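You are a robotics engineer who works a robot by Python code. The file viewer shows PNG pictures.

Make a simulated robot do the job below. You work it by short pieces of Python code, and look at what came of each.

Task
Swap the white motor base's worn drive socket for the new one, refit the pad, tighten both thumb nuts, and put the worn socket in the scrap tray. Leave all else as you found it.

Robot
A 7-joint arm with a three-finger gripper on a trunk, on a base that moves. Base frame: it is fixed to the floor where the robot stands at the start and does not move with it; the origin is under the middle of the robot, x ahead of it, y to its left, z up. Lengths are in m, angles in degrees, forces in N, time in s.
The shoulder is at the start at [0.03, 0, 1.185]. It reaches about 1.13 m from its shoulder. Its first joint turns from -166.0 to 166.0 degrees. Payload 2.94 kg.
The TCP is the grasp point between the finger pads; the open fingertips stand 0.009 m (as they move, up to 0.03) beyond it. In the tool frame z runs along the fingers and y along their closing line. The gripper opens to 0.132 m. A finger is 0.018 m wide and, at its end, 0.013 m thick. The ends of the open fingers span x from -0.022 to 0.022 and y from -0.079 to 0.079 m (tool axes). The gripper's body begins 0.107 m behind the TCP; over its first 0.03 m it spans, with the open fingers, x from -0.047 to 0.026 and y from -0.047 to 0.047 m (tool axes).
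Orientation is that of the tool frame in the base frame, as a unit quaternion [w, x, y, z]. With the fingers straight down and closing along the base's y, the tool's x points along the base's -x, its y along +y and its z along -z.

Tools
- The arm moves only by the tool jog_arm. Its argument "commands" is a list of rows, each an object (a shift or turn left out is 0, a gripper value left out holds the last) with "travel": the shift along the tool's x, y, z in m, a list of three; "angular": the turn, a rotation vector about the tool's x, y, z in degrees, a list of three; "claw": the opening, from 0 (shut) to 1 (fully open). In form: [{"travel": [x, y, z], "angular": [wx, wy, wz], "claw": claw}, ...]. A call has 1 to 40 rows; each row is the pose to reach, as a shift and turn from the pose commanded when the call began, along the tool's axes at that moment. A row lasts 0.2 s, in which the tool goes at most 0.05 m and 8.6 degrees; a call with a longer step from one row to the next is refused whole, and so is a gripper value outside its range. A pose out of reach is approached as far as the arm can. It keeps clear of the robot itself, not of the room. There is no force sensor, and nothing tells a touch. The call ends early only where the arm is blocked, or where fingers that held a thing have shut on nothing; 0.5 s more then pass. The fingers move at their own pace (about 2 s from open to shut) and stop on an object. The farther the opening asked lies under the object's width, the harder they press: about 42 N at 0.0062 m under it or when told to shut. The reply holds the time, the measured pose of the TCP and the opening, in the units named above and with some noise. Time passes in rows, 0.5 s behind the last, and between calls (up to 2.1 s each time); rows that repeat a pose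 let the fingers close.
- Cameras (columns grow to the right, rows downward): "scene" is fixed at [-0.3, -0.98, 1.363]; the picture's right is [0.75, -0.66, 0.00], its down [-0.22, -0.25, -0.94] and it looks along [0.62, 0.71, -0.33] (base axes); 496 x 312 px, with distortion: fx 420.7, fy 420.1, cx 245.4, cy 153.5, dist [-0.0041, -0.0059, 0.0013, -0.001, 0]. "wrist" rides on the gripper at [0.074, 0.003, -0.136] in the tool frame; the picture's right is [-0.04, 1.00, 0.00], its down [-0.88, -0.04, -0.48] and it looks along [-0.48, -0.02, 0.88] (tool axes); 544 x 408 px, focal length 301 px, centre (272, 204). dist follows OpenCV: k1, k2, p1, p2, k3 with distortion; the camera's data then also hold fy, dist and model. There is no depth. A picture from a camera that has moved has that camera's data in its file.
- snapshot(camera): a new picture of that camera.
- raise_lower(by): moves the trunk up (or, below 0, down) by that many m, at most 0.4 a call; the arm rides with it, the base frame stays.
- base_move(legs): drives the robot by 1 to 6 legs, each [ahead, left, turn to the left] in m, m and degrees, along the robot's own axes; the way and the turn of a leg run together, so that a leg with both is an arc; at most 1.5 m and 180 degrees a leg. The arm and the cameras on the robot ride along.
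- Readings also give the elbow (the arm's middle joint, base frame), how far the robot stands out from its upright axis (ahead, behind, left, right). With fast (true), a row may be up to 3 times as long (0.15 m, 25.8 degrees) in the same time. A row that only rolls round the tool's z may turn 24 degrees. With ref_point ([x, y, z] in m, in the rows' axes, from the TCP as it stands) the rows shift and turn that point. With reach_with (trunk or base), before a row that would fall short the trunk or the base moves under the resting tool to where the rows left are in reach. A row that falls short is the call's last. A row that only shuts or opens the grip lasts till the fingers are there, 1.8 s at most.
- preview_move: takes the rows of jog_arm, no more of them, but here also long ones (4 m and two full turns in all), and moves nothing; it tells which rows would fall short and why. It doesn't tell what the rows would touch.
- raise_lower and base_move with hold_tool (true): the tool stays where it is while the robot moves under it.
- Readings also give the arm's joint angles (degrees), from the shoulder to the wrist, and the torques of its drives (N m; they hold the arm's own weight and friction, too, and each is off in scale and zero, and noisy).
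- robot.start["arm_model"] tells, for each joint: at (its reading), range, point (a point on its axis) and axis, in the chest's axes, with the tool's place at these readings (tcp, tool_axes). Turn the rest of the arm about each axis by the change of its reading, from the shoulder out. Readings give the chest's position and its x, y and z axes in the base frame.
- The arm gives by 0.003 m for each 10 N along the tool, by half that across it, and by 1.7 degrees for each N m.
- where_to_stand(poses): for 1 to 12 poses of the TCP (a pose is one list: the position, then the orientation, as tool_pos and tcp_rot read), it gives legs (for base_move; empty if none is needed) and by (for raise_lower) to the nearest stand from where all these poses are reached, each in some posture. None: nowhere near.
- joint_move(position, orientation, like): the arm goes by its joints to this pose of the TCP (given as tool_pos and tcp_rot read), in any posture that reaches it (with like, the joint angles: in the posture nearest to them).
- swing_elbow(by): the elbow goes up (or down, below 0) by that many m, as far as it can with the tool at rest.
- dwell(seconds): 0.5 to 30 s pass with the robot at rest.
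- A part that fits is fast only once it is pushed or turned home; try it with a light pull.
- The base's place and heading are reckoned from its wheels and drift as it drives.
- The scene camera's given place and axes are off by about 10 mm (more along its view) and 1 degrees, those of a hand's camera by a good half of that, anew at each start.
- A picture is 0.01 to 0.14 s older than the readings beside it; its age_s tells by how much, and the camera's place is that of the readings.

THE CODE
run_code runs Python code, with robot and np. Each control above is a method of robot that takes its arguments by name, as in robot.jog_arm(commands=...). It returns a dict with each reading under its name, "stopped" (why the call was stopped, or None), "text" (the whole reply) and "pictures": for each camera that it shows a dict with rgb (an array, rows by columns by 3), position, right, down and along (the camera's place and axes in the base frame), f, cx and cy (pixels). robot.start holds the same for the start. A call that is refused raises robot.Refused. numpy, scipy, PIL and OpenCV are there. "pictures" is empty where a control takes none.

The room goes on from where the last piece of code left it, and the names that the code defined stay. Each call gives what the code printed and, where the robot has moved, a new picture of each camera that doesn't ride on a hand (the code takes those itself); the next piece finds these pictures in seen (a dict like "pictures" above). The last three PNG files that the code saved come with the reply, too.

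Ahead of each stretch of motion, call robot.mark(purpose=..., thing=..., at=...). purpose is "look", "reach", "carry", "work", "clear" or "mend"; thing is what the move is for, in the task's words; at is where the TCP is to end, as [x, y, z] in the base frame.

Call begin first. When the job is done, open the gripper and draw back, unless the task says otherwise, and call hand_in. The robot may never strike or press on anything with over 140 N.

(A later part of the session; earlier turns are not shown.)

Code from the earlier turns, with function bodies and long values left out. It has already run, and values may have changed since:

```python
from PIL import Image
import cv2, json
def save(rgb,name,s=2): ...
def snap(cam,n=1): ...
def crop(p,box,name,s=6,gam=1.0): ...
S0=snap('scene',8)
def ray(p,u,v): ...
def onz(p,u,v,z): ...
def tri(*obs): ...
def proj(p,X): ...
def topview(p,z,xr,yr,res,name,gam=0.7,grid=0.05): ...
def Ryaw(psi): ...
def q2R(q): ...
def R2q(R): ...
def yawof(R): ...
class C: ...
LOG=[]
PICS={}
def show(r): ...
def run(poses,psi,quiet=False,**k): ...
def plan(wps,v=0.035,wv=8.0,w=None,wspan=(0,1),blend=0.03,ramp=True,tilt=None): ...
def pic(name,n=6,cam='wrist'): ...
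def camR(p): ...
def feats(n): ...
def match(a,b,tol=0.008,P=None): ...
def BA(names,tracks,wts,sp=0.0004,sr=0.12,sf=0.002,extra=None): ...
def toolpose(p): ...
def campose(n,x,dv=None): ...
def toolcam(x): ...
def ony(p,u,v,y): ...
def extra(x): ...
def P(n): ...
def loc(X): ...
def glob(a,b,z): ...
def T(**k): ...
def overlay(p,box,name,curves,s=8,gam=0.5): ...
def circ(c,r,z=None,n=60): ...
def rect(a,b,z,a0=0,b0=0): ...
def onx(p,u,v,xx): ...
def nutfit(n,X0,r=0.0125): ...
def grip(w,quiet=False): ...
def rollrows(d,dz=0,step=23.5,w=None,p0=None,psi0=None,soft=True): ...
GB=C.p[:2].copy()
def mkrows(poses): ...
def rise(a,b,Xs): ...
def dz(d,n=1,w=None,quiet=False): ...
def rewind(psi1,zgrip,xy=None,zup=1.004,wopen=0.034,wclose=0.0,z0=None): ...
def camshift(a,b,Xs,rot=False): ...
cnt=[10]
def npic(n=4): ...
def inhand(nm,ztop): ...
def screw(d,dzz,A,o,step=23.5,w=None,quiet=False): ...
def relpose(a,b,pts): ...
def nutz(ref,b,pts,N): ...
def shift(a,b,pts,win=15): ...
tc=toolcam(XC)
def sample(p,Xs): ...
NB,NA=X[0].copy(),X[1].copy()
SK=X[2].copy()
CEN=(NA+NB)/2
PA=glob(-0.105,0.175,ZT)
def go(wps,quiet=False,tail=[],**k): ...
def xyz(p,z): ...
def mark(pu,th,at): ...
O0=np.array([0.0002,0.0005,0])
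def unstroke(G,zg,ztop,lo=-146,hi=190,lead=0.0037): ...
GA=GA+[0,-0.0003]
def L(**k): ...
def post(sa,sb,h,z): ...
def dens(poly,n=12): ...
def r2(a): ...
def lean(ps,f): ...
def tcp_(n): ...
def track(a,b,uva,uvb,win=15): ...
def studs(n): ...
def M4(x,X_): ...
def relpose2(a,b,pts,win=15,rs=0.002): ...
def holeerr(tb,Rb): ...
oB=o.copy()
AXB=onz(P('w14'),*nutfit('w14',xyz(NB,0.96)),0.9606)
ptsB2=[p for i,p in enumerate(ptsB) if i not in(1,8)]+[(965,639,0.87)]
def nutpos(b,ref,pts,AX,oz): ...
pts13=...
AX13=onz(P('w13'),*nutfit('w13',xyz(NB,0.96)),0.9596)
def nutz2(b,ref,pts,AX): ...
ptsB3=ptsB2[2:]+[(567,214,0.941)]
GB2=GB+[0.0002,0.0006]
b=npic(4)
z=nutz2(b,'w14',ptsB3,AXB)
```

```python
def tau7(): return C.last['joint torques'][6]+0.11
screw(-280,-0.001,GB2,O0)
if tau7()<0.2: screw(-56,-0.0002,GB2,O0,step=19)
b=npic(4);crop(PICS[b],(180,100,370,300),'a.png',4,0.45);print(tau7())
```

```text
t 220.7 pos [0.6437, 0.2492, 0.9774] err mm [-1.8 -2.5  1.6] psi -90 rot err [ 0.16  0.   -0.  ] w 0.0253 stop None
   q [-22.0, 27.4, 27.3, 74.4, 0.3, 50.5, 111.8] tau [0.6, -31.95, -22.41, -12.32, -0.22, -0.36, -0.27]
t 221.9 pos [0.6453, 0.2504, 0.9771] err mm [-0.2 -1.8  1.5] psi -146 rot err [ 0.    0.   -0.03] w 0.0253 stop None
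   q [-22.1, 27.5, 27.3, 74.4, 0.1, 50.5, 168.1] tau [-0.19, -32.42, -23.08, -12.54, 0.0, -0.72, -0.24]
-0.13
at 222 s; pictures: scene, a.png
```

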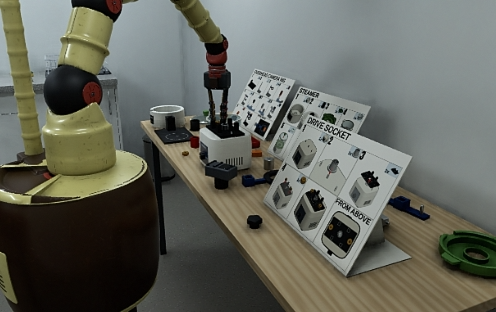

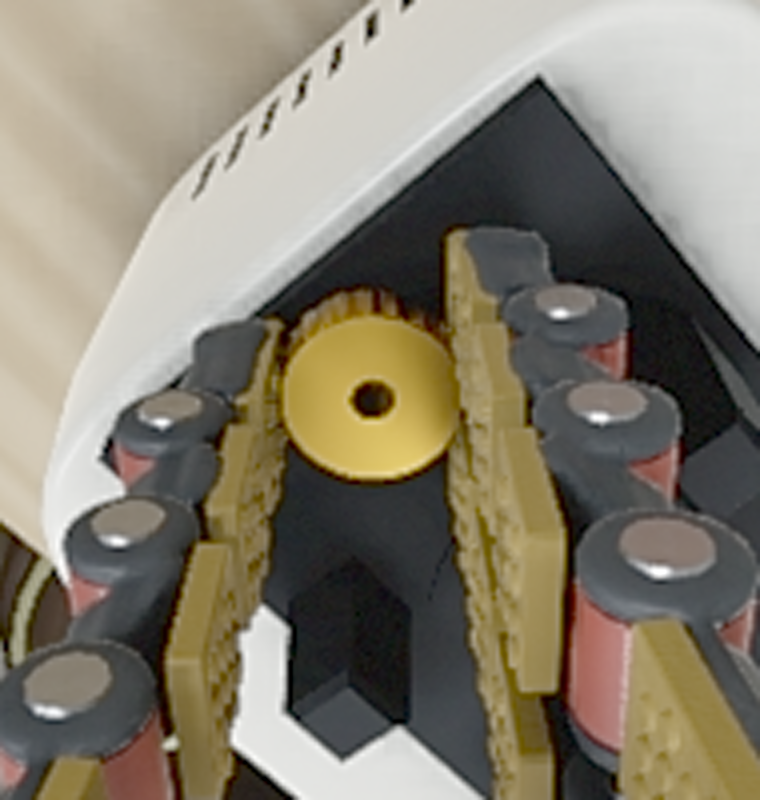

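```python
rewind(190,0.976,xy=GB2-(Ryaw(190)@O0)[:2],zup=1.003);b=npic(4);z=nutz2(b,'w14',ptsB3,AXB)
for k in range(9):
    screw(-45 if k==0 else -30,-0.0001,GB2,O0,step=15)
    if tau7()>0.18 or C.last['stopped']: break
b=npic(4);overlay(P(b),(0,0,544,408),'a.png',[rect(0.045,0.081,0.941)],2,0.5);print(tau7())
```

```text
t 228.1 pos [0.6446, 0.2522, 0.977] err mm [-1.1 -0.2  1. ] psi 190 rot err [0.11 0.01 0.1 ] w 0.0253 stop None
   q [-22.1, 27.4, 27.3, 74.3, 0.2, 50.5, -168.2] tau [0.71, -32.33, -22.0, -10.92, -0.24, -0.02, -0.15]
   w14 w67 resid [[0.17, -0.05], [0.03, 0.05], [-0.02, 0.12], [-0.1, 0.04], [0.06, -0.06], [-0.11, 0.04], [-0.09, 0.03], [1.86, -0.21]] [1.   1.   1.   1.   1.   1.   1.   0.99]
w67 uv [273.1251 200.1642] nut [0.6452 0.2512 0.9568] tool z 0.9773173468211707 0.9771263625147872
t 229.3 pos [0.6449, 0.2521, 0.9769] err mm [-1.2 -0.3  1. ] psi 145 rot err [ 0.11 -0.03 -0.17] w 0.0253 stop None
   q [-22.1, 27.4, 27.3, 74.3, 0.1, 50.5, -122.9] tau [0.74, -31.88, -22.91, -11.42, -0.25, -0.13, -0.21]
t 230.4 pos [0.6451, 0.2519, 0.9768] err mm [-1.2 -0.4  1. ] psi 115 rot err [ 0.19 -0.12 -0.09] w 0.0253 stop None
   q [-22.1, 27.4, 27.3, 74.3, 0.0, 50.4, -92.9] tau [0.86, -32.86, -21.59, -10.61, -0.27, 0.03, -0.19]
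t 231.4 pos [0.6451, 0.2505, 0.9768] err mm [-1.4 -1.6  1.1] psi 85 rot err [-0.08 -0.08  0.38] w 0.0253 stop None
   q [-22.1, 27.4, 27.3, 74.4, 0.0, 50.5, -63.3] tau [2.07, -31.33, -21.06, -10.85, -0.37, 0.43, -0.13]
t 232.3 pos [0.6446, 0.25, 0.9768] err mm [-1.9 -1.8  1.2] psi 55 rot err [-0.15  0.05  0.54] w 0.0253 stop None
   q [-22.1, 27.6, 27.2, 74.1, -0.1, 50.9, -33.4] tau [0.8, -32.48, -22.75, -11.77, 0.28, -0.49, 0.24]
0.35
at 232 s; pictures: scene, a.png
```

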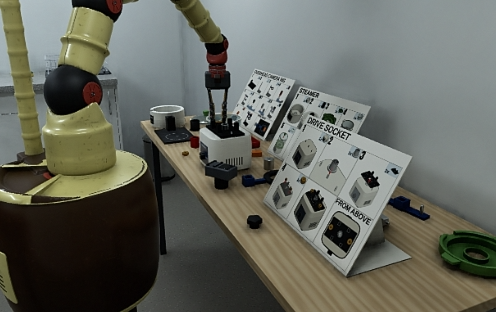

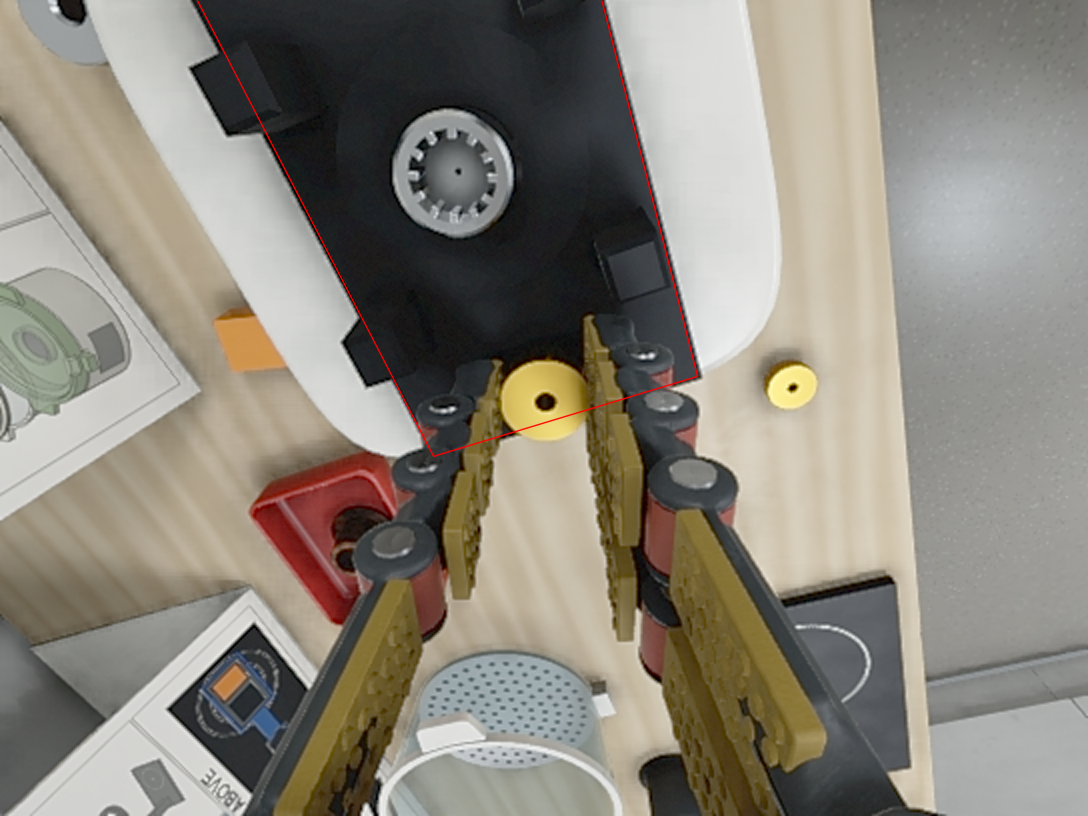

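```python
a=b
screw(-12,0,GB2,O0,step=6);print(tau7())
b=npic(6);overlay(P(b),(0,0,544,408),'a.png',[rect(0.045,0.081,0.941)],2,0.5)
crop(np.concatenate([PICS[n]['rgb'][160:230,235:310] for n in (a,b)],1),(0,0,150,70),'b.png',9,0.4)
```

```text
t 233.4 pos [0.645, 0.2508, 0.9769] err mm [-1.5 -0.9  1.3] psi 43 rot err [-0.04  0.11  0.79] w 0.0253 stop None
   q [-22.1, 27.6, 27.3, 74.2, 0.1, 50.8, -21.8] tau [-0.18, -32.51, -22.94, -12.9, 0.39, -0.72, 0.36]
0.47
at 233 s; pictures: scene, a.png, b.png
```

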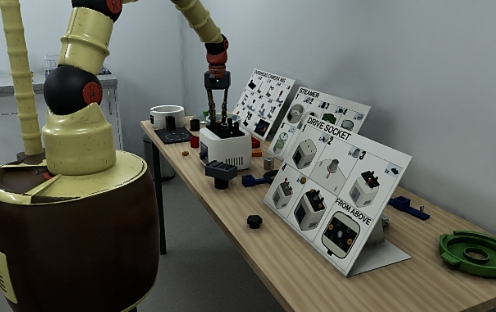

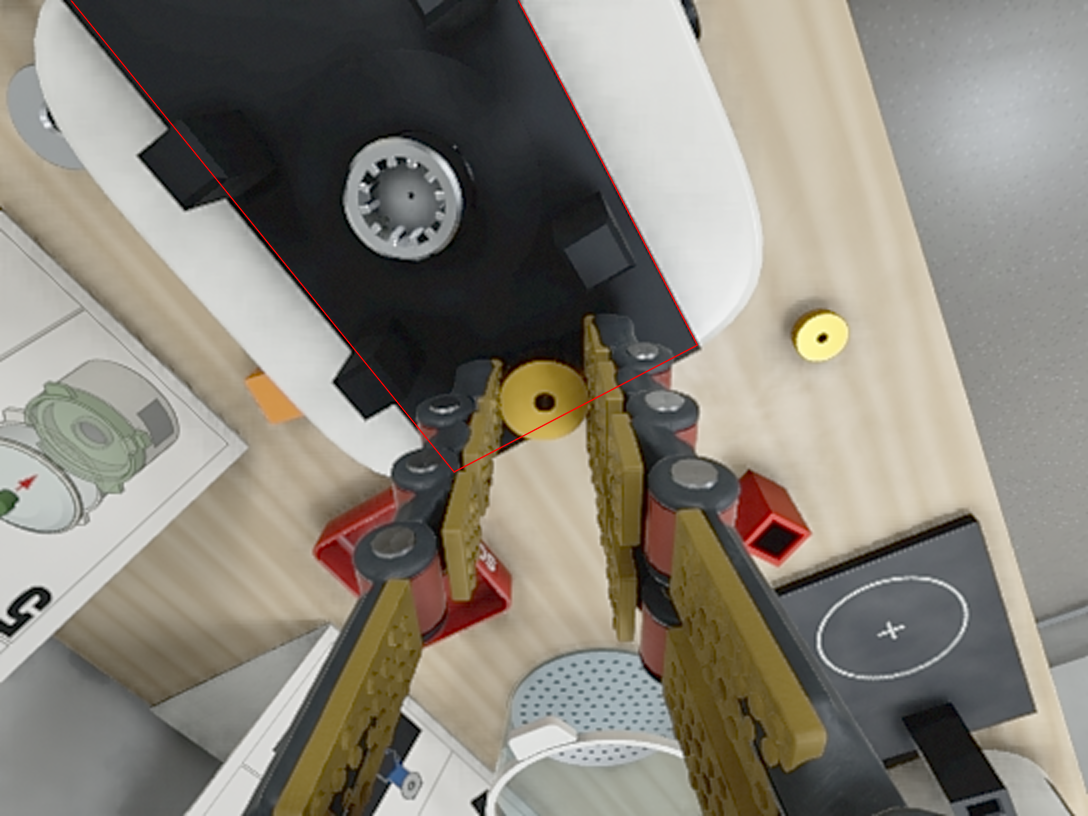

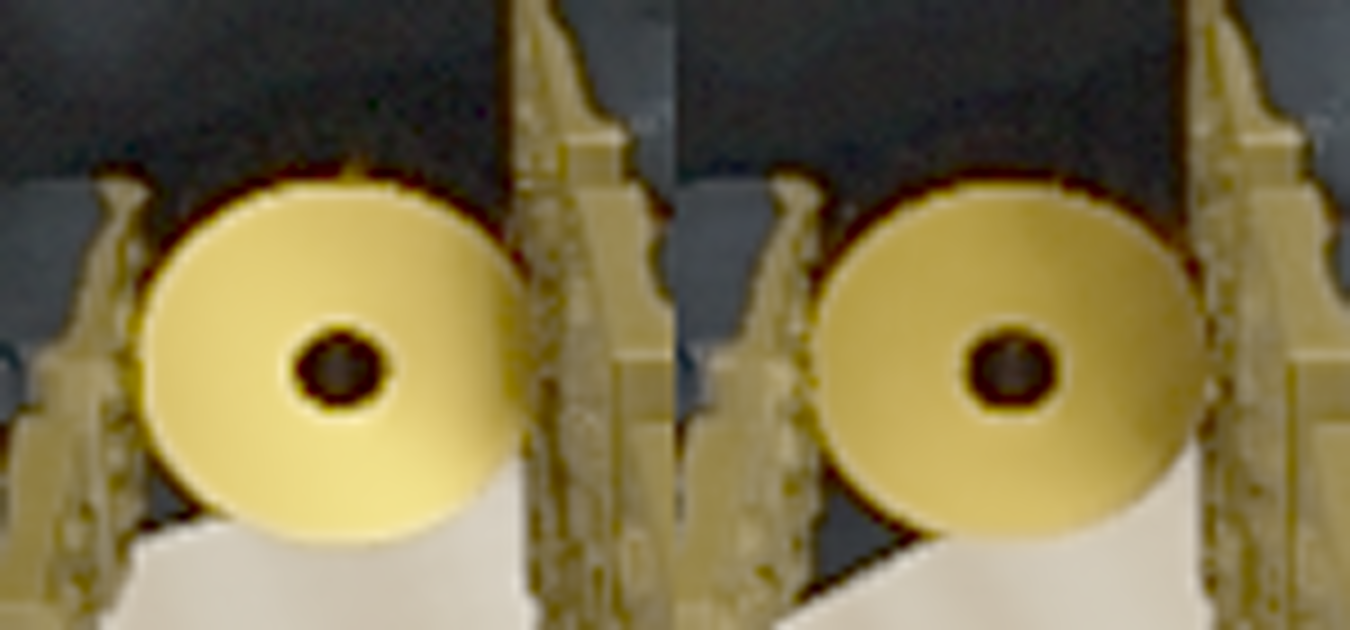

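```python
screw(-10,0,GB2,O0,step=5);print(tau7())
b=npic(6);NAt=onz(P(b),*nutfit(b,xyz(PA,0.8135)),0.8135);print(NAt)
mark('clear','thumb nut',xyz(NB,1.01))
run([(C.p.copy(),C.R.copy(),0.035)]*3,C.psi,True)
mark('reach','second thumb nut',xyz(NAt,0.834))
g=NAt[:2]-[-0.0008,-0.001]
go([(xyz(C.p,1.022),C.psi),(xyz(g,1.0),90),(xyz(g,0.90),115),(xyz(g,0.862),115)],blend=0.02,wv=8.4)
a=npic(6);uv,o=inhand(a,0.8135);print(a,uv,o,toolpose(PICS[a])[0]);crop(PICS[a],(0,0,544,408),'a.png',2,0.6)
```

```text
t 234.3 pos [0.6449, 0.2507, 0.9768] err mm [-1.5 -0.9  1.2] psi 33 rot err [0.26 0.32 1.33] w 0.0257 stop None
   q [-21.9, 27.7, 27.2, 74.1, 0.5, 51.0, -12.8] tau [2.07, -33.14, -23.66, -13.75, 0.1, -1.05, 0.4]
0.51
[0.5775 0.3857 0.8135]
t 238.5 pos [0.5768, 0.384, 0.8648] err mm [-1.5 -2.7  2.8] psi 115 rot err [0.12 0.19 0.16] w 0.0344 stop None
   q [-35.0, 36.1, 30.6, 71.1, 0.3, 41.9, -80.2] tau [-0.27, -34.32, -21.09, -9.9, 0.15, -0.02, -0.04]
w71 [274.9713 179.5247] [-0.0001  0.0019  0.051 ] [0.577  0.3853 0.8645]
at 239 s; pictures: scene, a.png
```

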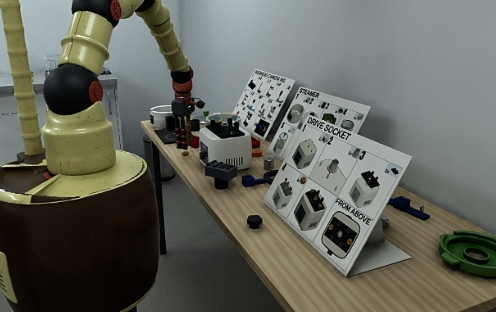

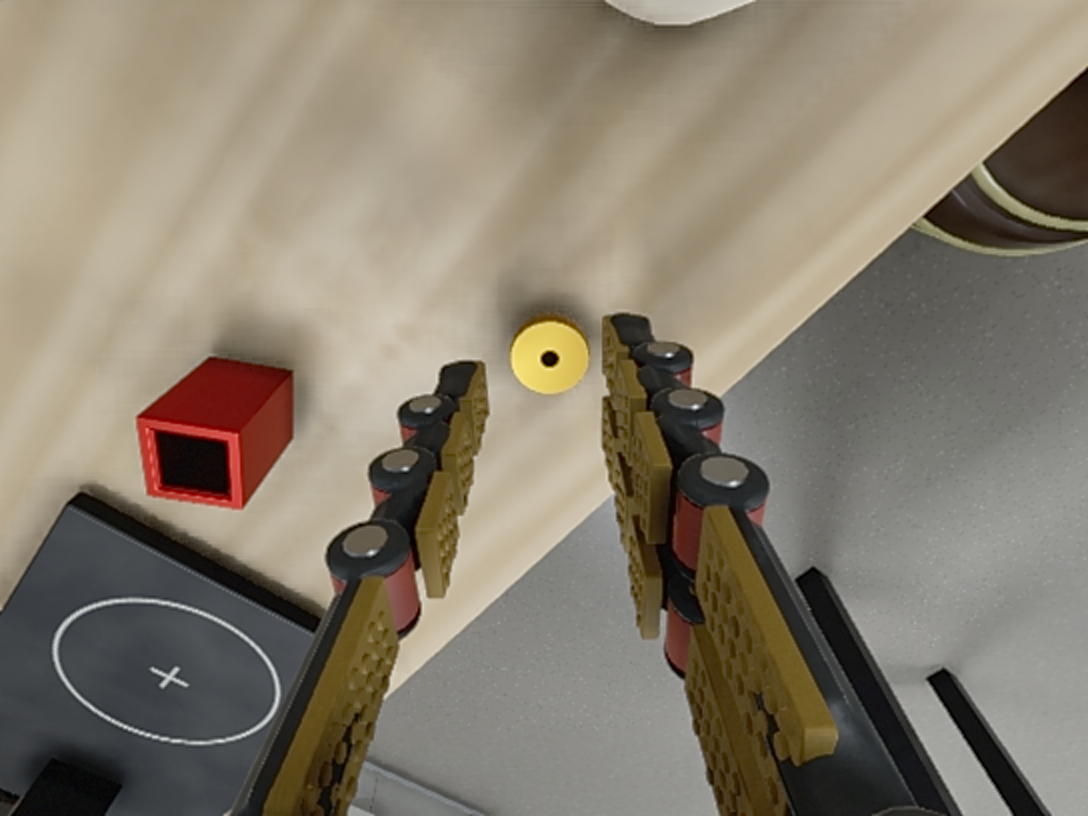

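```python
g=C.p[:2]+(C.R@np.r_[o[:2]-O0[:2],0])[:2]
go([(xyz(g,0.8318),115)],v=0.016,tail=[(0,0.0)])
a=npic(6);uv,o=inhand(a,0.8135);print(a,uv,o,toolpose(PICS[a])[0]);oA=o.copy()
assert abs(C.last['gripper_width']-0.0255)<0.001
mark('carry','second thumb nut',xyz(NA,0.982))
g2=GA+[0,0.0003]-(Ryaw(180)@np.r_[o[:2],0])[:2]
go([(xyz(g,1.035),140),(xyz(g2,1.04),178),(xyz(g2,0.990),180)],blend=0.025,wv=8.4)
b=npic(8)
ptsA2=[(827,377,0.828),(210,555,0),(210,690,0),(794,422,0.86),(826,536,0.87),(1014,404,0.80),(755,338,0.80),(862,323,0.828),(26,78,0.941),(637,244,0.941)]
AXA=onz(P('w27'),*nutfit('w27',xyz(NA,0.96)),0.9601);print(AXA)
now=nutpos(b,'w27',ptsA2,AXA,oA[2]);crop(PICS[b],(0,0,544,408),'a.png',2,0.6)
```

```text
t 240.6 pos [0.5754, 0.3854, 0.8342] err mm [-1.6 -1.1  2.4] psi 115 rot err [0.12 0.19 0.07] w 0.025 stop None
   q [-35.1, 38.6, 31.4, 70.1, 0.2, 39.6, -80.1] tau [0.27, -34.31, -20.69, -9.1, 0.07, -0.08, -0.05]
w72 [273.2114 200.224 ] [0.0005 0.0008 0.0201] [0.5753 0.3858 0.8336]
t 244.5 pos [0.6055, 0.1243, 0.9916] err mm [-1.3 -1.7  1.6] psi 180 rot err [0. 0. 0.] w 0.025 stop None
   q [-12.0, 16.3, 31.3, 86.2, 0.1, 46.0, -168.0] tau [-0.22, -28.16, -20.4, -11.4, 0.22, -0.1, -0.01]
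[0.6065 0.125  0.9601]
   w27 w73 resid [[-1.5, 0.06], [0.19, 0.05], [0.51, 0.0], [-0.62, -0.29], [-0.03, 0.42], [-0.07, -0.1], [-0.31, -0.02], [0.17, 0.13], [-0.01, -0.06], [0.08, 0.57]] [0.86 1.   1.   1.   1.   1.   1.   0.96 1.   0.99]
w73 uv [273.1512 200.1593] nut [0.6066 0.1232 0.9718] off axis mm [ 0.064  -1.7664] lag 2.1719347502353603
at 244 s; pictures: scene, a.png
```

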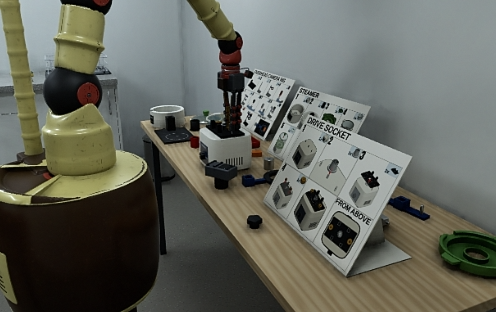

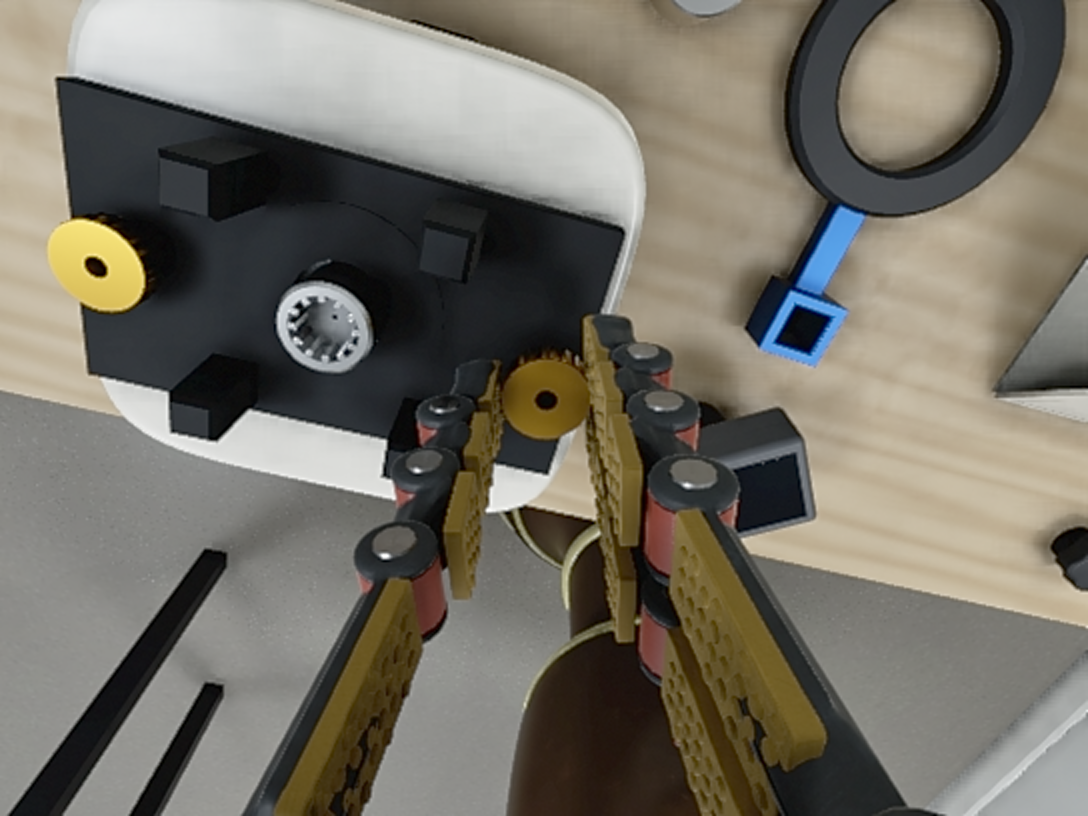

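```python
g2=g2+[0,0.0015]
run([(xyz(g2,z),C.R.copy(),None) for z in (0.988,0.986)],180)
now=nutpos(npic(6),'w27',ptsA2,AXA,oA[2])
d_=(AXA-now)[:2]
if np.linalg.norm(d_)>0.0003: g2=g2+0.7*d_
run([(xyz(g2,z),C.R.copy(),None) for z in (0.984,0.9815,0.979,0.977)],180)
b=npic(6);now=nutpos(b,'w27',ptsA2,AXA,oA[2]);nutz2(b,'w27',ptsA2,AXA)
```

```text
t 245.3 pos [0.6057, 0.1263, 0.9864] err mm [-1.1 -1.2  0.4] psi 180 rot err [ 0.    0.11 -0.11] w 0.025 stop None
   q [-12.2, 16.6, 31.5, 86.2, 0.1, 45.5, -167.8] tau [0.3, -28.22, -20.85, -10.97, 0.12, -0.14, -0.06]
   w27 w74 resid [[-0.02, 0.5], [0.05, -0.12], [0.02, 0.09], [-0.05, 0.03], [0.11, 0.59], [-0.42, -0.18], [-0.14, -0.13], [0.58, 0.07], [-0.0, -1.9], [0.55, -0.0]] [0.9  1.   1.   1.   1.   0.98 1.   0.99 1.   0.99]
w74 uv [273.1408 200.1622] nut [0.606  0.1255 0.9662] off axis mm [-0.5549  0.5554] lag 0.539972835414293
t 246.1 pos [0.6058, 0.1243, 0.982] err mm [-1.4 -2.8  5. ] psi 180 rot err [0. 0. 0.] w 0.025 stop None
   q [-12.2, 17.1, 31.7, 86.0, 0.0, 45.0, -167.8] tau [0.74, -25.18, -18.23, -9.98, 0.26, -0.52, -0.1]
   w27 w75 resid [[-0.68, 0.02], [0.02, 0.03], [0.32, 0.03], [-0.52, -0.27], [-0.16, 0.06], [0.02, 0.22], [-0.37, -0.13], [0.09, -0.05], [-0.0, -0.02], [0.07, 0.46]] [0.96 1.   1.   1.   1.   0.99 1.   0.99 1.   0.99]
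w75 uv [273.1827 200.0253] nut [0.6075 0.1246 0.9614] off axis mm [ 0.9573 -0.3724] lag 4.764393908795239
   w27 w75 resid [[-0.68, 0.02], [0.02, 0.03], [0.32, 0.03], [-0.52, -0.27], [-0.16, 0.06], [0.02, 0.22], [-0.37, -0.13], [0.09, -0.05], [-0.0, -0.02], [0.07, 0.46]] [0.96 1.   1.   1.   1.   0.99 1.   0.99 1.   0.99]
w75 uv [273.182  200.0254] nut [0.6065 0.1246 0.9595] tool z 0.9815090878811331 0.9817643939087952
at 246 s; pictures: scene
```

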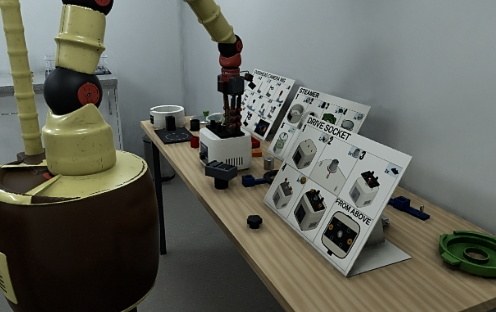

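```python
mark('work','second thumb nut',xyz(NA,0.977))
GA2=GA+[0.0004,0.0008]
screw(-336,-0.0003,GA2,oA)
rewind(180,0.9785,xy=GA2-(Ryaw(180)@O0)[:2],z0=0.978,zup=1.003)
AXA2=onz(P('w75'),*nutfit('w75',xyz(NA,0.961)),0.961)
ptsA3=[p for p in ptsA2]
b=npic(6);z=nutz2(b,'w75',ptsA3,AXA2);crop(PICS[b],(180,100,370,300),'a.png',4,0.45)
```

```text
t 249.7 pos [0.6055, 0.1244, 0.9812] err mm [-1.4 -1.8  4.5] psi -156 rot err [ 0.07 -0.34  0.01] w 0.025 stop None
   q [-12.1, 17.1, 31.7, 86.2, 0.2, 44.6, 167.9] tau [1.32, -24.77, -17.57, -9.76, -0.19, -0.59, -0.09]
t 255.5 pos [0.6063, 0.1248, 0.9792] err mm [-1.2 -1.4  0.7] psi 180 rot err [0.34 0.11 0.  ] w 0.025 stop None
   q [-11.9, 17.2, 31.8, 86.0, 0.5, 44.7, -168.5] tau [0.43, -28.45, -20.51, -10.21, 0.0, 0.0, -0.11]
   w75 w76 resid [[-0.3, 0.46], [0.04, -0.04], [0.05, 0.01], [0.23, 0.38], [0.02, -0.0], [-0.16, 0.05], [0.09, -0.01], [-0.13, -0.03], [-0.02, 0.01], [0.04, -0.3]] [0.95 1.   1.   1.   1.   0.99 1.   0.99 1.   1.  ]
w76 uv [272.1366 201.3461] nut [0.6062 0.1248 0.9601] tool z 0.9792661396855077 0.9791299894995291
at 256 s; pictures: scene, a.png
```

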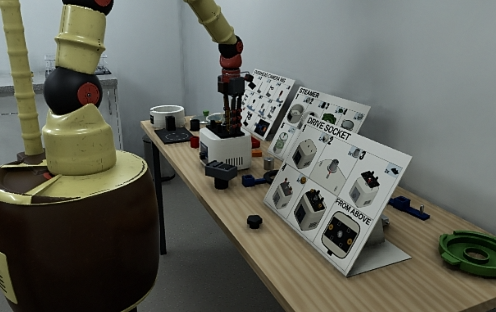

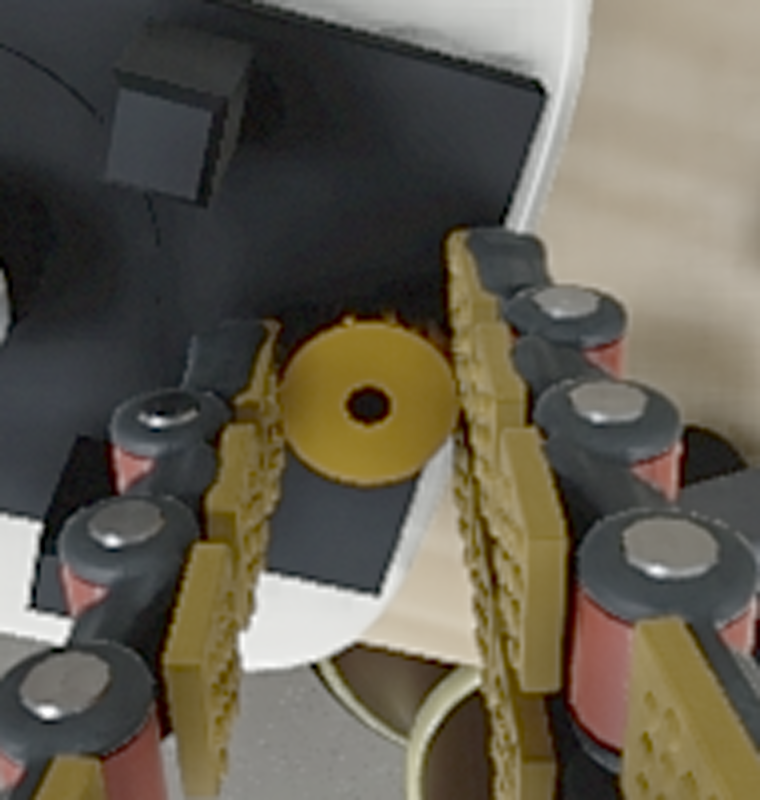

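```python
zp=z
for k,zg in enumerate((0.978,0.977,0.976)):
    screw(-336,-0.0009,GA2,O0)
    if tau7()>0.2 or C.last['stopped']: print('torque');break
    rewind(180,zg,xy=GA2-(Ryaw(180)@O0)[:2],zup=1.003);b=npic(4);z=nutz2(b,'w75',ptsA3,AXA2)
    if not 0.0003<zp-z<0.0016: print('odd');break
    zp=z
crop(PICS[b],(180,100,370,300),'a.png',4,0.45)
```

```text
t 259.2 pos [0.6062, 0.1236, 0.9787] err mm [-1.1 -2.5  1.1] psi -156 rot err [ 0.22  0.05 -0.35] w 0.025 stop None
   q [-12.0, 17.1, 31.7, 86.3, 0.3, 44.4, 167.9] tau [2.23, -28.27, -20.8, -10.48, -0.4, 0.04, -0.04]
t 265.4 pos [0.6066, 0.1237, 0.9802] err mm [-0.9 -2.5  2.2] psi 180 rot err [0.   0.23 0.23] w 0.0256 stop None
   q [-12.1, 17.4, 31.5, 85.9, 0.0, 45.1, -168.0] tau [0.28, -29.03, -20.59, -10.34, -0.19, 0.01, -0.13]
   w75 w77 resid [[-0.17, 0.22], [0.09, 0.0], [0.02, -0.01], [0.09, 0.28], [-0.06, 0.0], [-0.96, -0.26], [0.06, 0.12], [-0.35, -0.05], [-0.01, -0.02], [0.06, -0.03]] [0.96 1.   1.   1.   1.   0.99 1.   0.99 1.   1.  ]
w77 uv [273.2378 201.0433] nut [0.6062 0.1248 0.9591] tool z 0.9797571110385229 0.979797859292815
t 269.1 pos [0.607, 0.1251, 0.9789] err mm [-0.3 -1.   1.8] psi -156 rot err [ 0.25 -0.06 -0.21] w 0.0256 stop None
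   q [-12.0, 17.3, 31.6, 86.3, 0.4, 44.5, 167.8] tau [2.18, -26.23, -18.47, -9.84, -0.27, 0.07, -0.17]
t 275.3 pos [0.6064, 0.1255, 0.9782] err mm [-1.1 -0.7  1.2] psi 180 rot err [ 0.23 -0.23  0.  ] w 0.0256 stop None
   q [-12.0, 17.1, 31.8, 86.3, 0.3, 44.3, -168.3] tau [2.18, -28.88, -20.33, -10.33, -0.32, 0.22, -0.05]
   w75 w78 resid [[-0.06, 0.51], [0.09, -0.01], [-0.03, 0.0], [0.29, 0.45], [-0.07, -0.05], [-0.9, -0.92], [0.25, 0.24], [-0.01, 0.01], [-0.02, 0.02], [0.02, -0.16]] [0.92 1.   1.   1.   1.   0.98 1.   0.99 1.   1.  ]
w78 uv [273.0181 201.1725] nut [0.6062 0.1248 0.9582] tool z 0.9779972586831678 0.9782039005717319
t 279.0 pos [0.6063, 0.1253, 0.977] err mm [-1.  -0.8  0.9] psi -156 rot err [ 0.25 -0.06 -0.35] w 0.0253 stop None
   q [-12.0, 17.3, 31.7, 86.3, 0.4, 44.4, 167.9] tau [1.61, -28.49, -20.76, -10.48, -0.35, 0.06, -0.11]
t 285.3 pos [0.6064, 0.1249, 0.9773] err mm [-1.1 -1.3  1.3] psi 180 rot err [-0.11  0.23 -0.11] w 0.0253 stop None
   q [-12.1, 17.4, 31.7, 86.0, -0.1, 44.7, -167.7] tau [0.37, -27.71, -20.62, -10.86, 0.3, -0.12, -0.13]
   w75 w79 resid [[-0.2, 0.18], [0.0, -0.02], [0.02, -0.02], [0.27, 0.41], [0.03, -0.06], [-0.96, -0.23], [0.07, 0.16], [-0.04, 0.03], [-0.01, 0.01], [-0.01, -0.09]] [0.97 1.   1.   1.   1.   0.99 1.   0.98 1.   1.  ]
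w79 uv [272.3346 200.5755] nut [0.6062 0.1248 0.9573] tool z 0.9773655183119276 0.9772588854893045
at 285 s; pictures: scene, a.png
```

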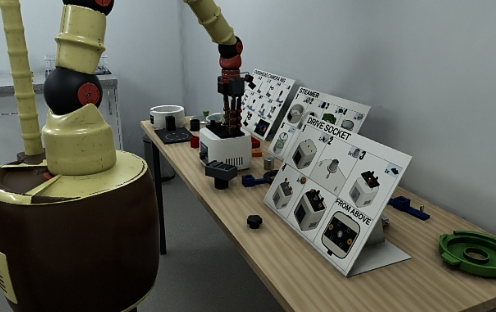

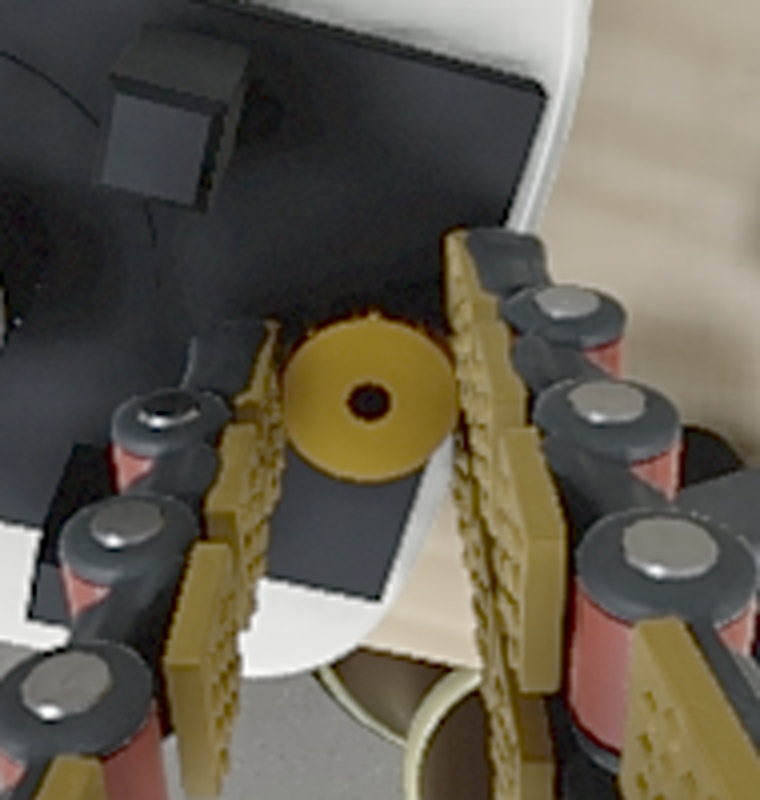

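```python
screw(-125,-0.0003,GA2,O0,step=18);print(tau7())
for k in range(6):
    if tau7()>0.2 or C.last['stopped']: break
    screw(-25,-0.0001,GA2,O0,step=13);print(tau7())
b=npic(4);overlay(P(b),(0,0,544,408),'a.png',[rect(0.045,0.081,0.941)],2,0.5)
```

```text
t 287.4 pos [0.607, 0.125, 0.9769] err mm [-1.2 -0.6  1.2] psi 55 rot err [0.04 0.41 0.54] w 0.0253 stop None
   q [-12.0, 17.7, 31.6, 85.8, 0.2, 45.0, -43.6] tau [1.22, -27.74, -22.44, -12.58, 0.05, -0.96, 0.3]
0.41
at 287 s; pictures: scene, a.png
```

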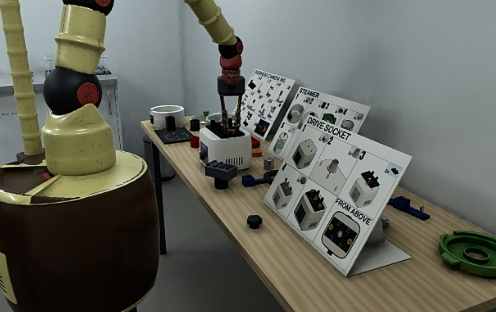

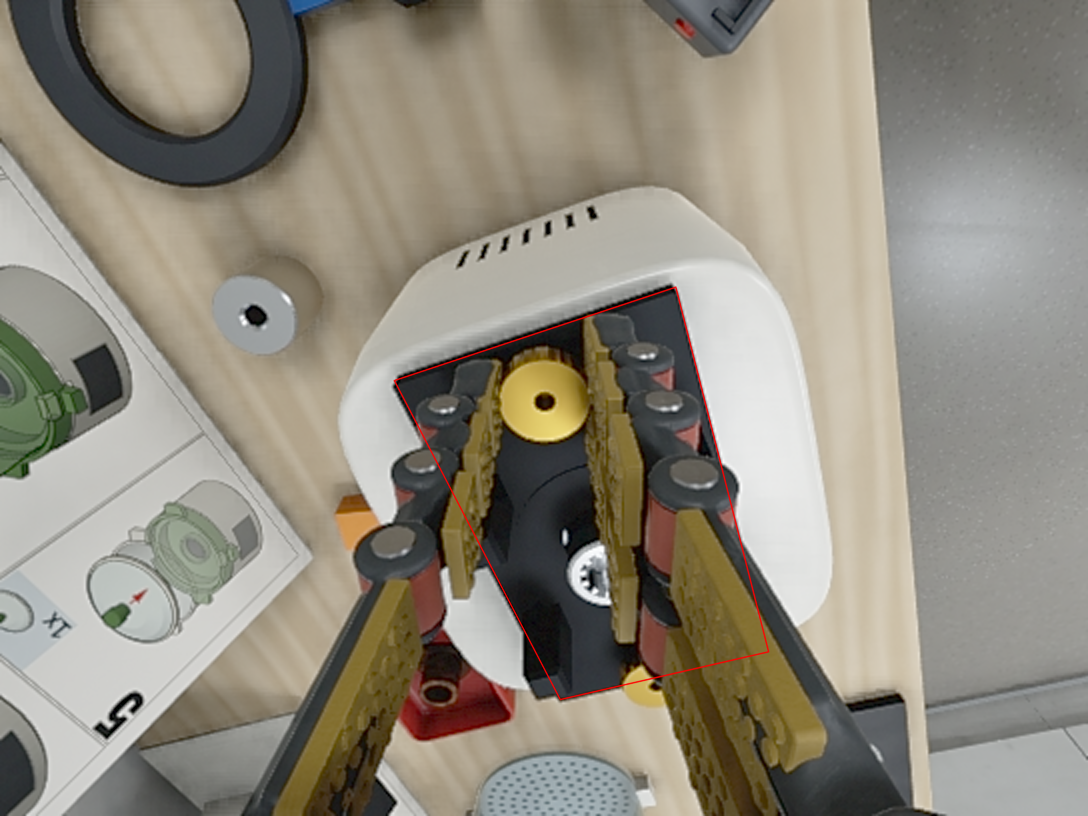

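```python
screw(-20,0,GA2,O0,step=7);print(tau7())
b=npic(4);overlay(P(b),(0,0,544,408),'a.png',[rect(0.045,0.081,0.941)],2,0.5)
```

```text
t 288.6 pos [0.6076, 0.1231, 0.9763] err mm [-0.5 -2.3  0.6] psi 35 rot err [0.22 0.07 0.28] w 0.0253 stop None
   q [-11.9, 17.4, 31.7, 86.0, 0.3, 44.6, -23.6] tau [1.77, -28.48, -20.71, -10.98, 0.24, -0.33, 0.17]
0.28
at 289 s; pictures: scene, a.png
```

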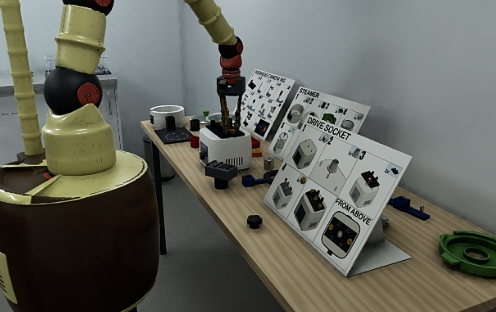

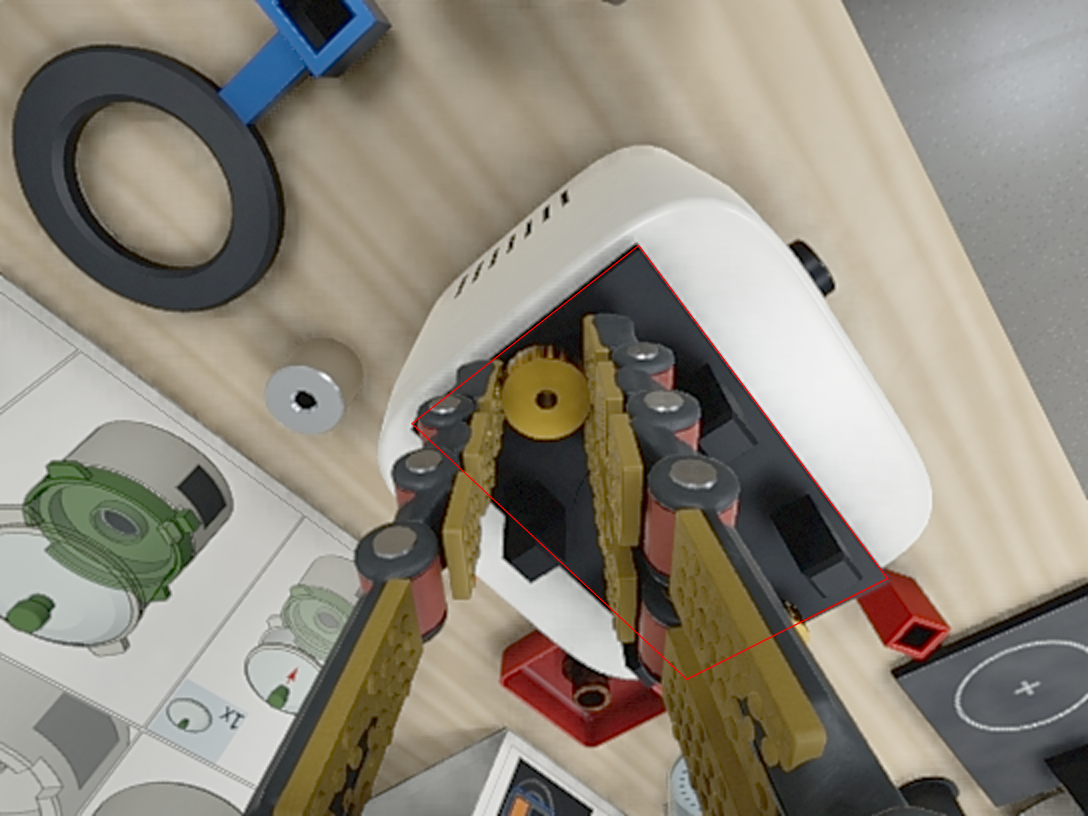

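```python
c=npic(16)
def unroll(n):
    uv=nutfit(n,toolpose(PICS[n])[0]-[0,0,0.0203]);o=onz(tc,*uv,0.0203)
    th=np.radians(np.linspace(-65,65,1040));zz=np.linspace(0.012,-0.003,120)
    TH,ZZ=np.meshgrid(th,zz);X_=np.c_[o[0]+0.0138*np.cos(TH).ravel(),o[1]+0.0138*np.sin(TH).ravel(),o[2]+ZZ.ravel()]
    m=proj(tc,X_).astype(np.float32)-0.5
    im=cv2.remap((255*(PICS[n]['rgb']/255)**0.45).astype(np.float32),m[:,0].reshape(TH.shape),m[:,1].reshape(TH.shape),cv2.INTER_CUBIC)
    im=np.clip(im,0,255).astype(np.uint8).copy();cv2.putText(im,n,(4,16),0,0.6,(255,255,255),1);return im
print(cnt)
Image.fromarray(np.concatenate([unroll(n) for n in ('w5','w6','w67','w68','w69','w70','w79','w80',c)])).save('a.png')
for l in LOG[-22:]: print(np.round(yawof(l[1])),l[3]['time_s'],l[3]['gripper_width'],l[3]['joint torques'][4:])
```

```text
[82]
145.0 229.3 0.0253 [-0.25, -0.13, -0.21]
115.0 230.4 0.0253 [-0.27, 0.03, -0.19]
85.0 231.4 0.0253 [-0.37, 0.43, -0.13]
55.0 232.3 0.0253 [0.28, -0.49, 0.24]
43.0 233.4 0.0253 [0.39, -0.72, 0.36]
33.0 234.3 0.0257 [0.1, -1.05, 0.4]
33.0 235.4 0.0344 [0.12, -0.08, -0.1]
115.0 238.5 0.0344 [0.15, -0.02, -0.04]
115.0 240.6 0.025 [0.07, -0.08, -0.05]
180.0 244.5 0.025 [0.22, -0.1, -0.01]
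180.0 245.3 0.025 [0.12, -0.14, -0.06]
180.0 246.1 0.025 [0.26, -0.52, -0.1]
-156.0 249.7 0.025 [-0.19, -0.59, -0.09]
180.0 255.5 0.025 [0.0, 0.0, -0.11]
-156.0 259.2 0.025 [-0.4, 0.04, -0.04]
180.0 265.4 0.0256 [-0.19, 0.01, -0.13]
-156.0 269.1 0.0256 [-0.27, 0.07, -0.17]
180.0 275.3 0.0256 [-0.32, 0.22, -0.05]
-156.0 279.0 0.0253 [-0.35, 0.06, -0.11]
180.0 285.3 0.0253 [0.3, -0.12, -0.13]
55.0 287.4 0.0253 [0.05, -0.96, 0.3]
35.0 288.6 0.0253 [0.24, -0.33, 0.17]
at 289 s; pictures: a.png
```

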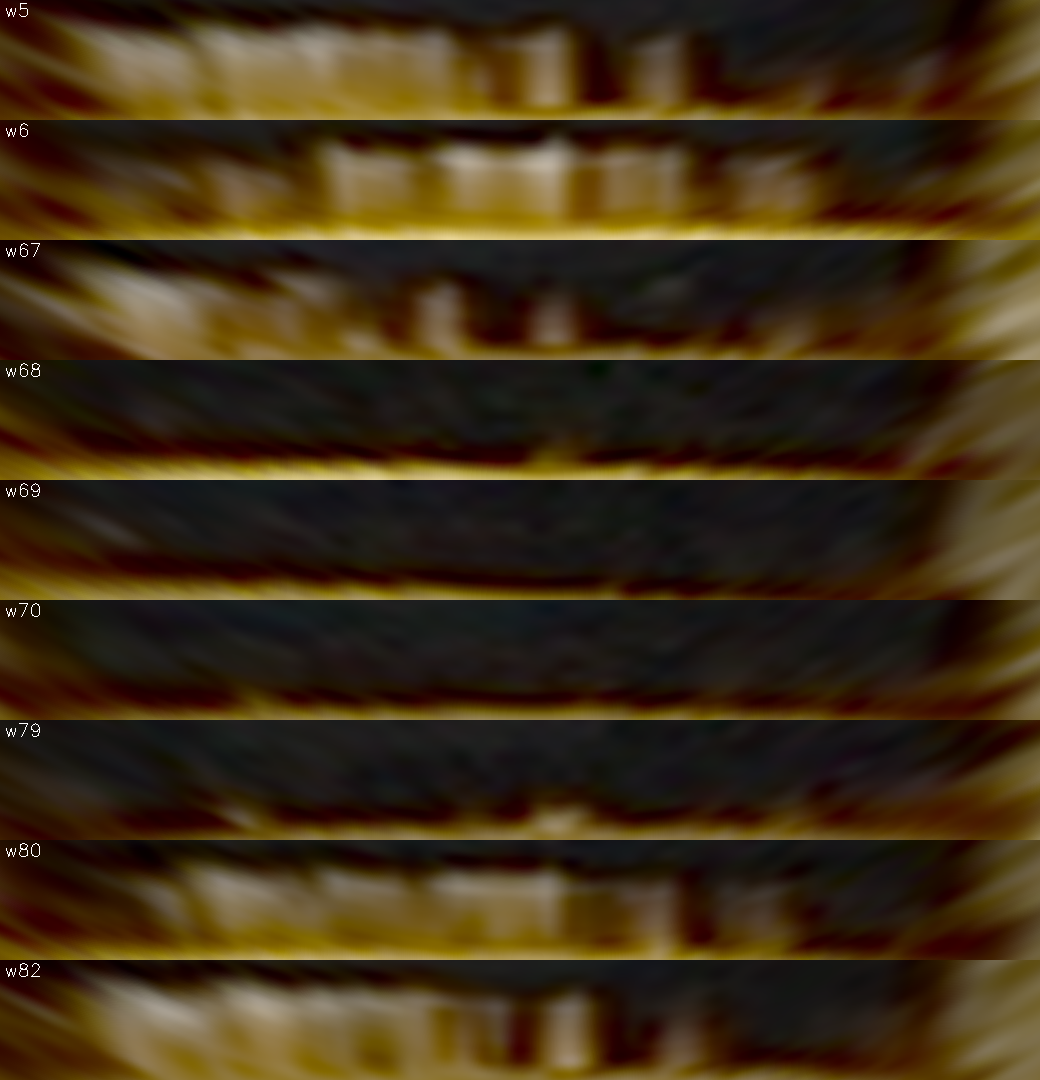

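```python
screw(-11,0,GA2,O0,step=5.5);print(tau7())
d=npic(16)
Image.fromarray(np.concatenate([unroll(n) for n in ('w80',c,d)])).save('a.png')
crop(np.concatenate([PICS[n]['rgb'][160:230,240:305] for n in ('w80',c,d)],1),(0,0,195,70),'b.png',7,0.5)
```

```text
t 289.4 pos [0.6072, 0.1229, 0.9763] err mm [-0.9 -2.4  0.6] psi 24 rot err [0.18 0.27 0.82] w 0.0253 stop None
   q [-11.9, 17.5, 31.7, 86.0, 0.3, 44.8, -13.1] tau [0.66, -28.16, -21.41, -10.62, 0.19, -0.34, 0.25]
0.36
at 289 s; pictures: scene, a.png, b.png
```

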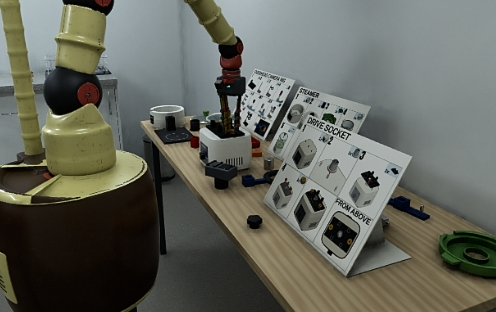

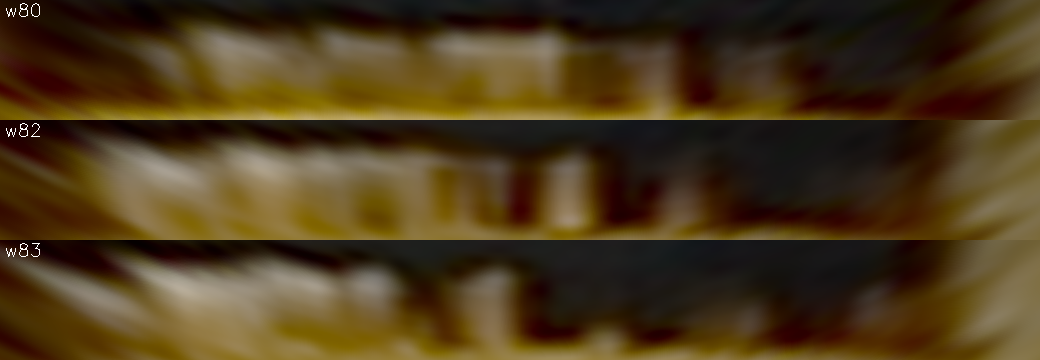

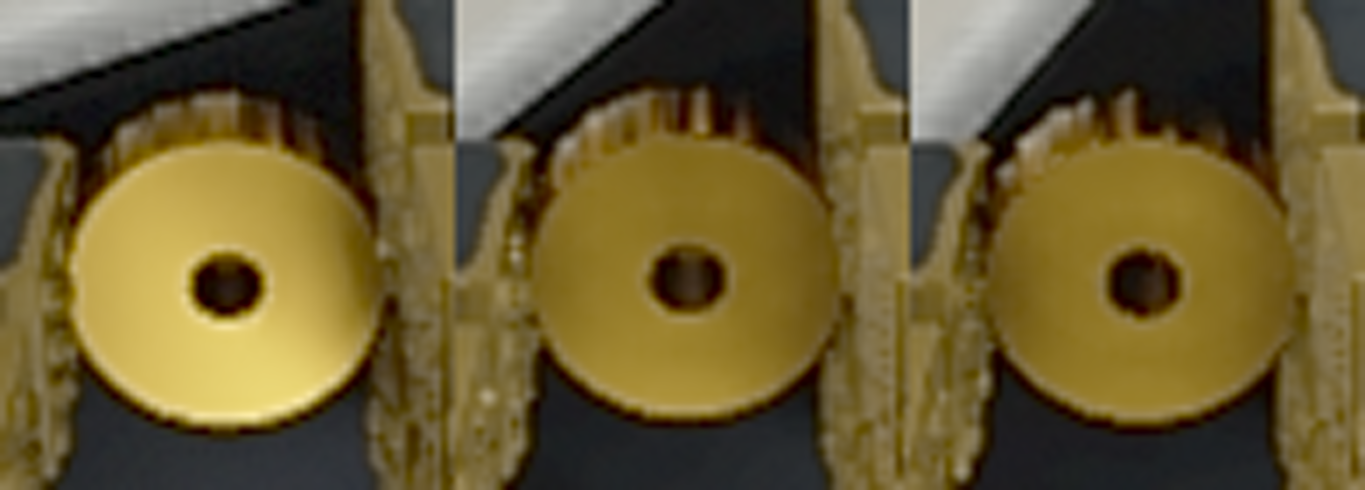

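```python
mark('clear','second thumb nut',[0.53,0.19,1.12])
run([(C.p.copy(),C.R.copy(),0.034)]*3,C.psi,True)
go([(xyz(C.p,1.04),C.psi),((0.53,0.20,1.11),-10)],blend=0.025,w=0.132,wspan=(0.45,1))
F=npic(10);crop(PICS[F],(0,0,544,408),'a.png',2,0.6)
u,v=proj(P(F),CEN)[0].astype(int)
overlay(P(F),(u-100,v-70,u+100,v+60),'b.png',[circ(NA,0.014),circ(NB,0.014),circ(SK,0.014),rect(0.045,0.081,0.941)],6,0.5)
SF=pic('sF',8,'scene');crop(np.concatenate([S0['rgb'][60:,130:],SF['rgb'][60:,130:]]),(0,0,366,504),'c.png',3,0.7)
```

```text
t 292.5 pos [0.5306, 0.198, 1.1115] err mm [ 0.6 -2.   1.5] psi -10 rot err [-0.01 -0.11  0.02] w 0.1085 stop None
   q [-21.5, 3.7, 27.2, 93.0, 0.1, 55.8, 31.6] tau [1.25, -23.07, -20.24, -13.05, 0.12, -0.28, -0.09]
at 293 s; pictures: scene, a.png, b.png, c.png
```

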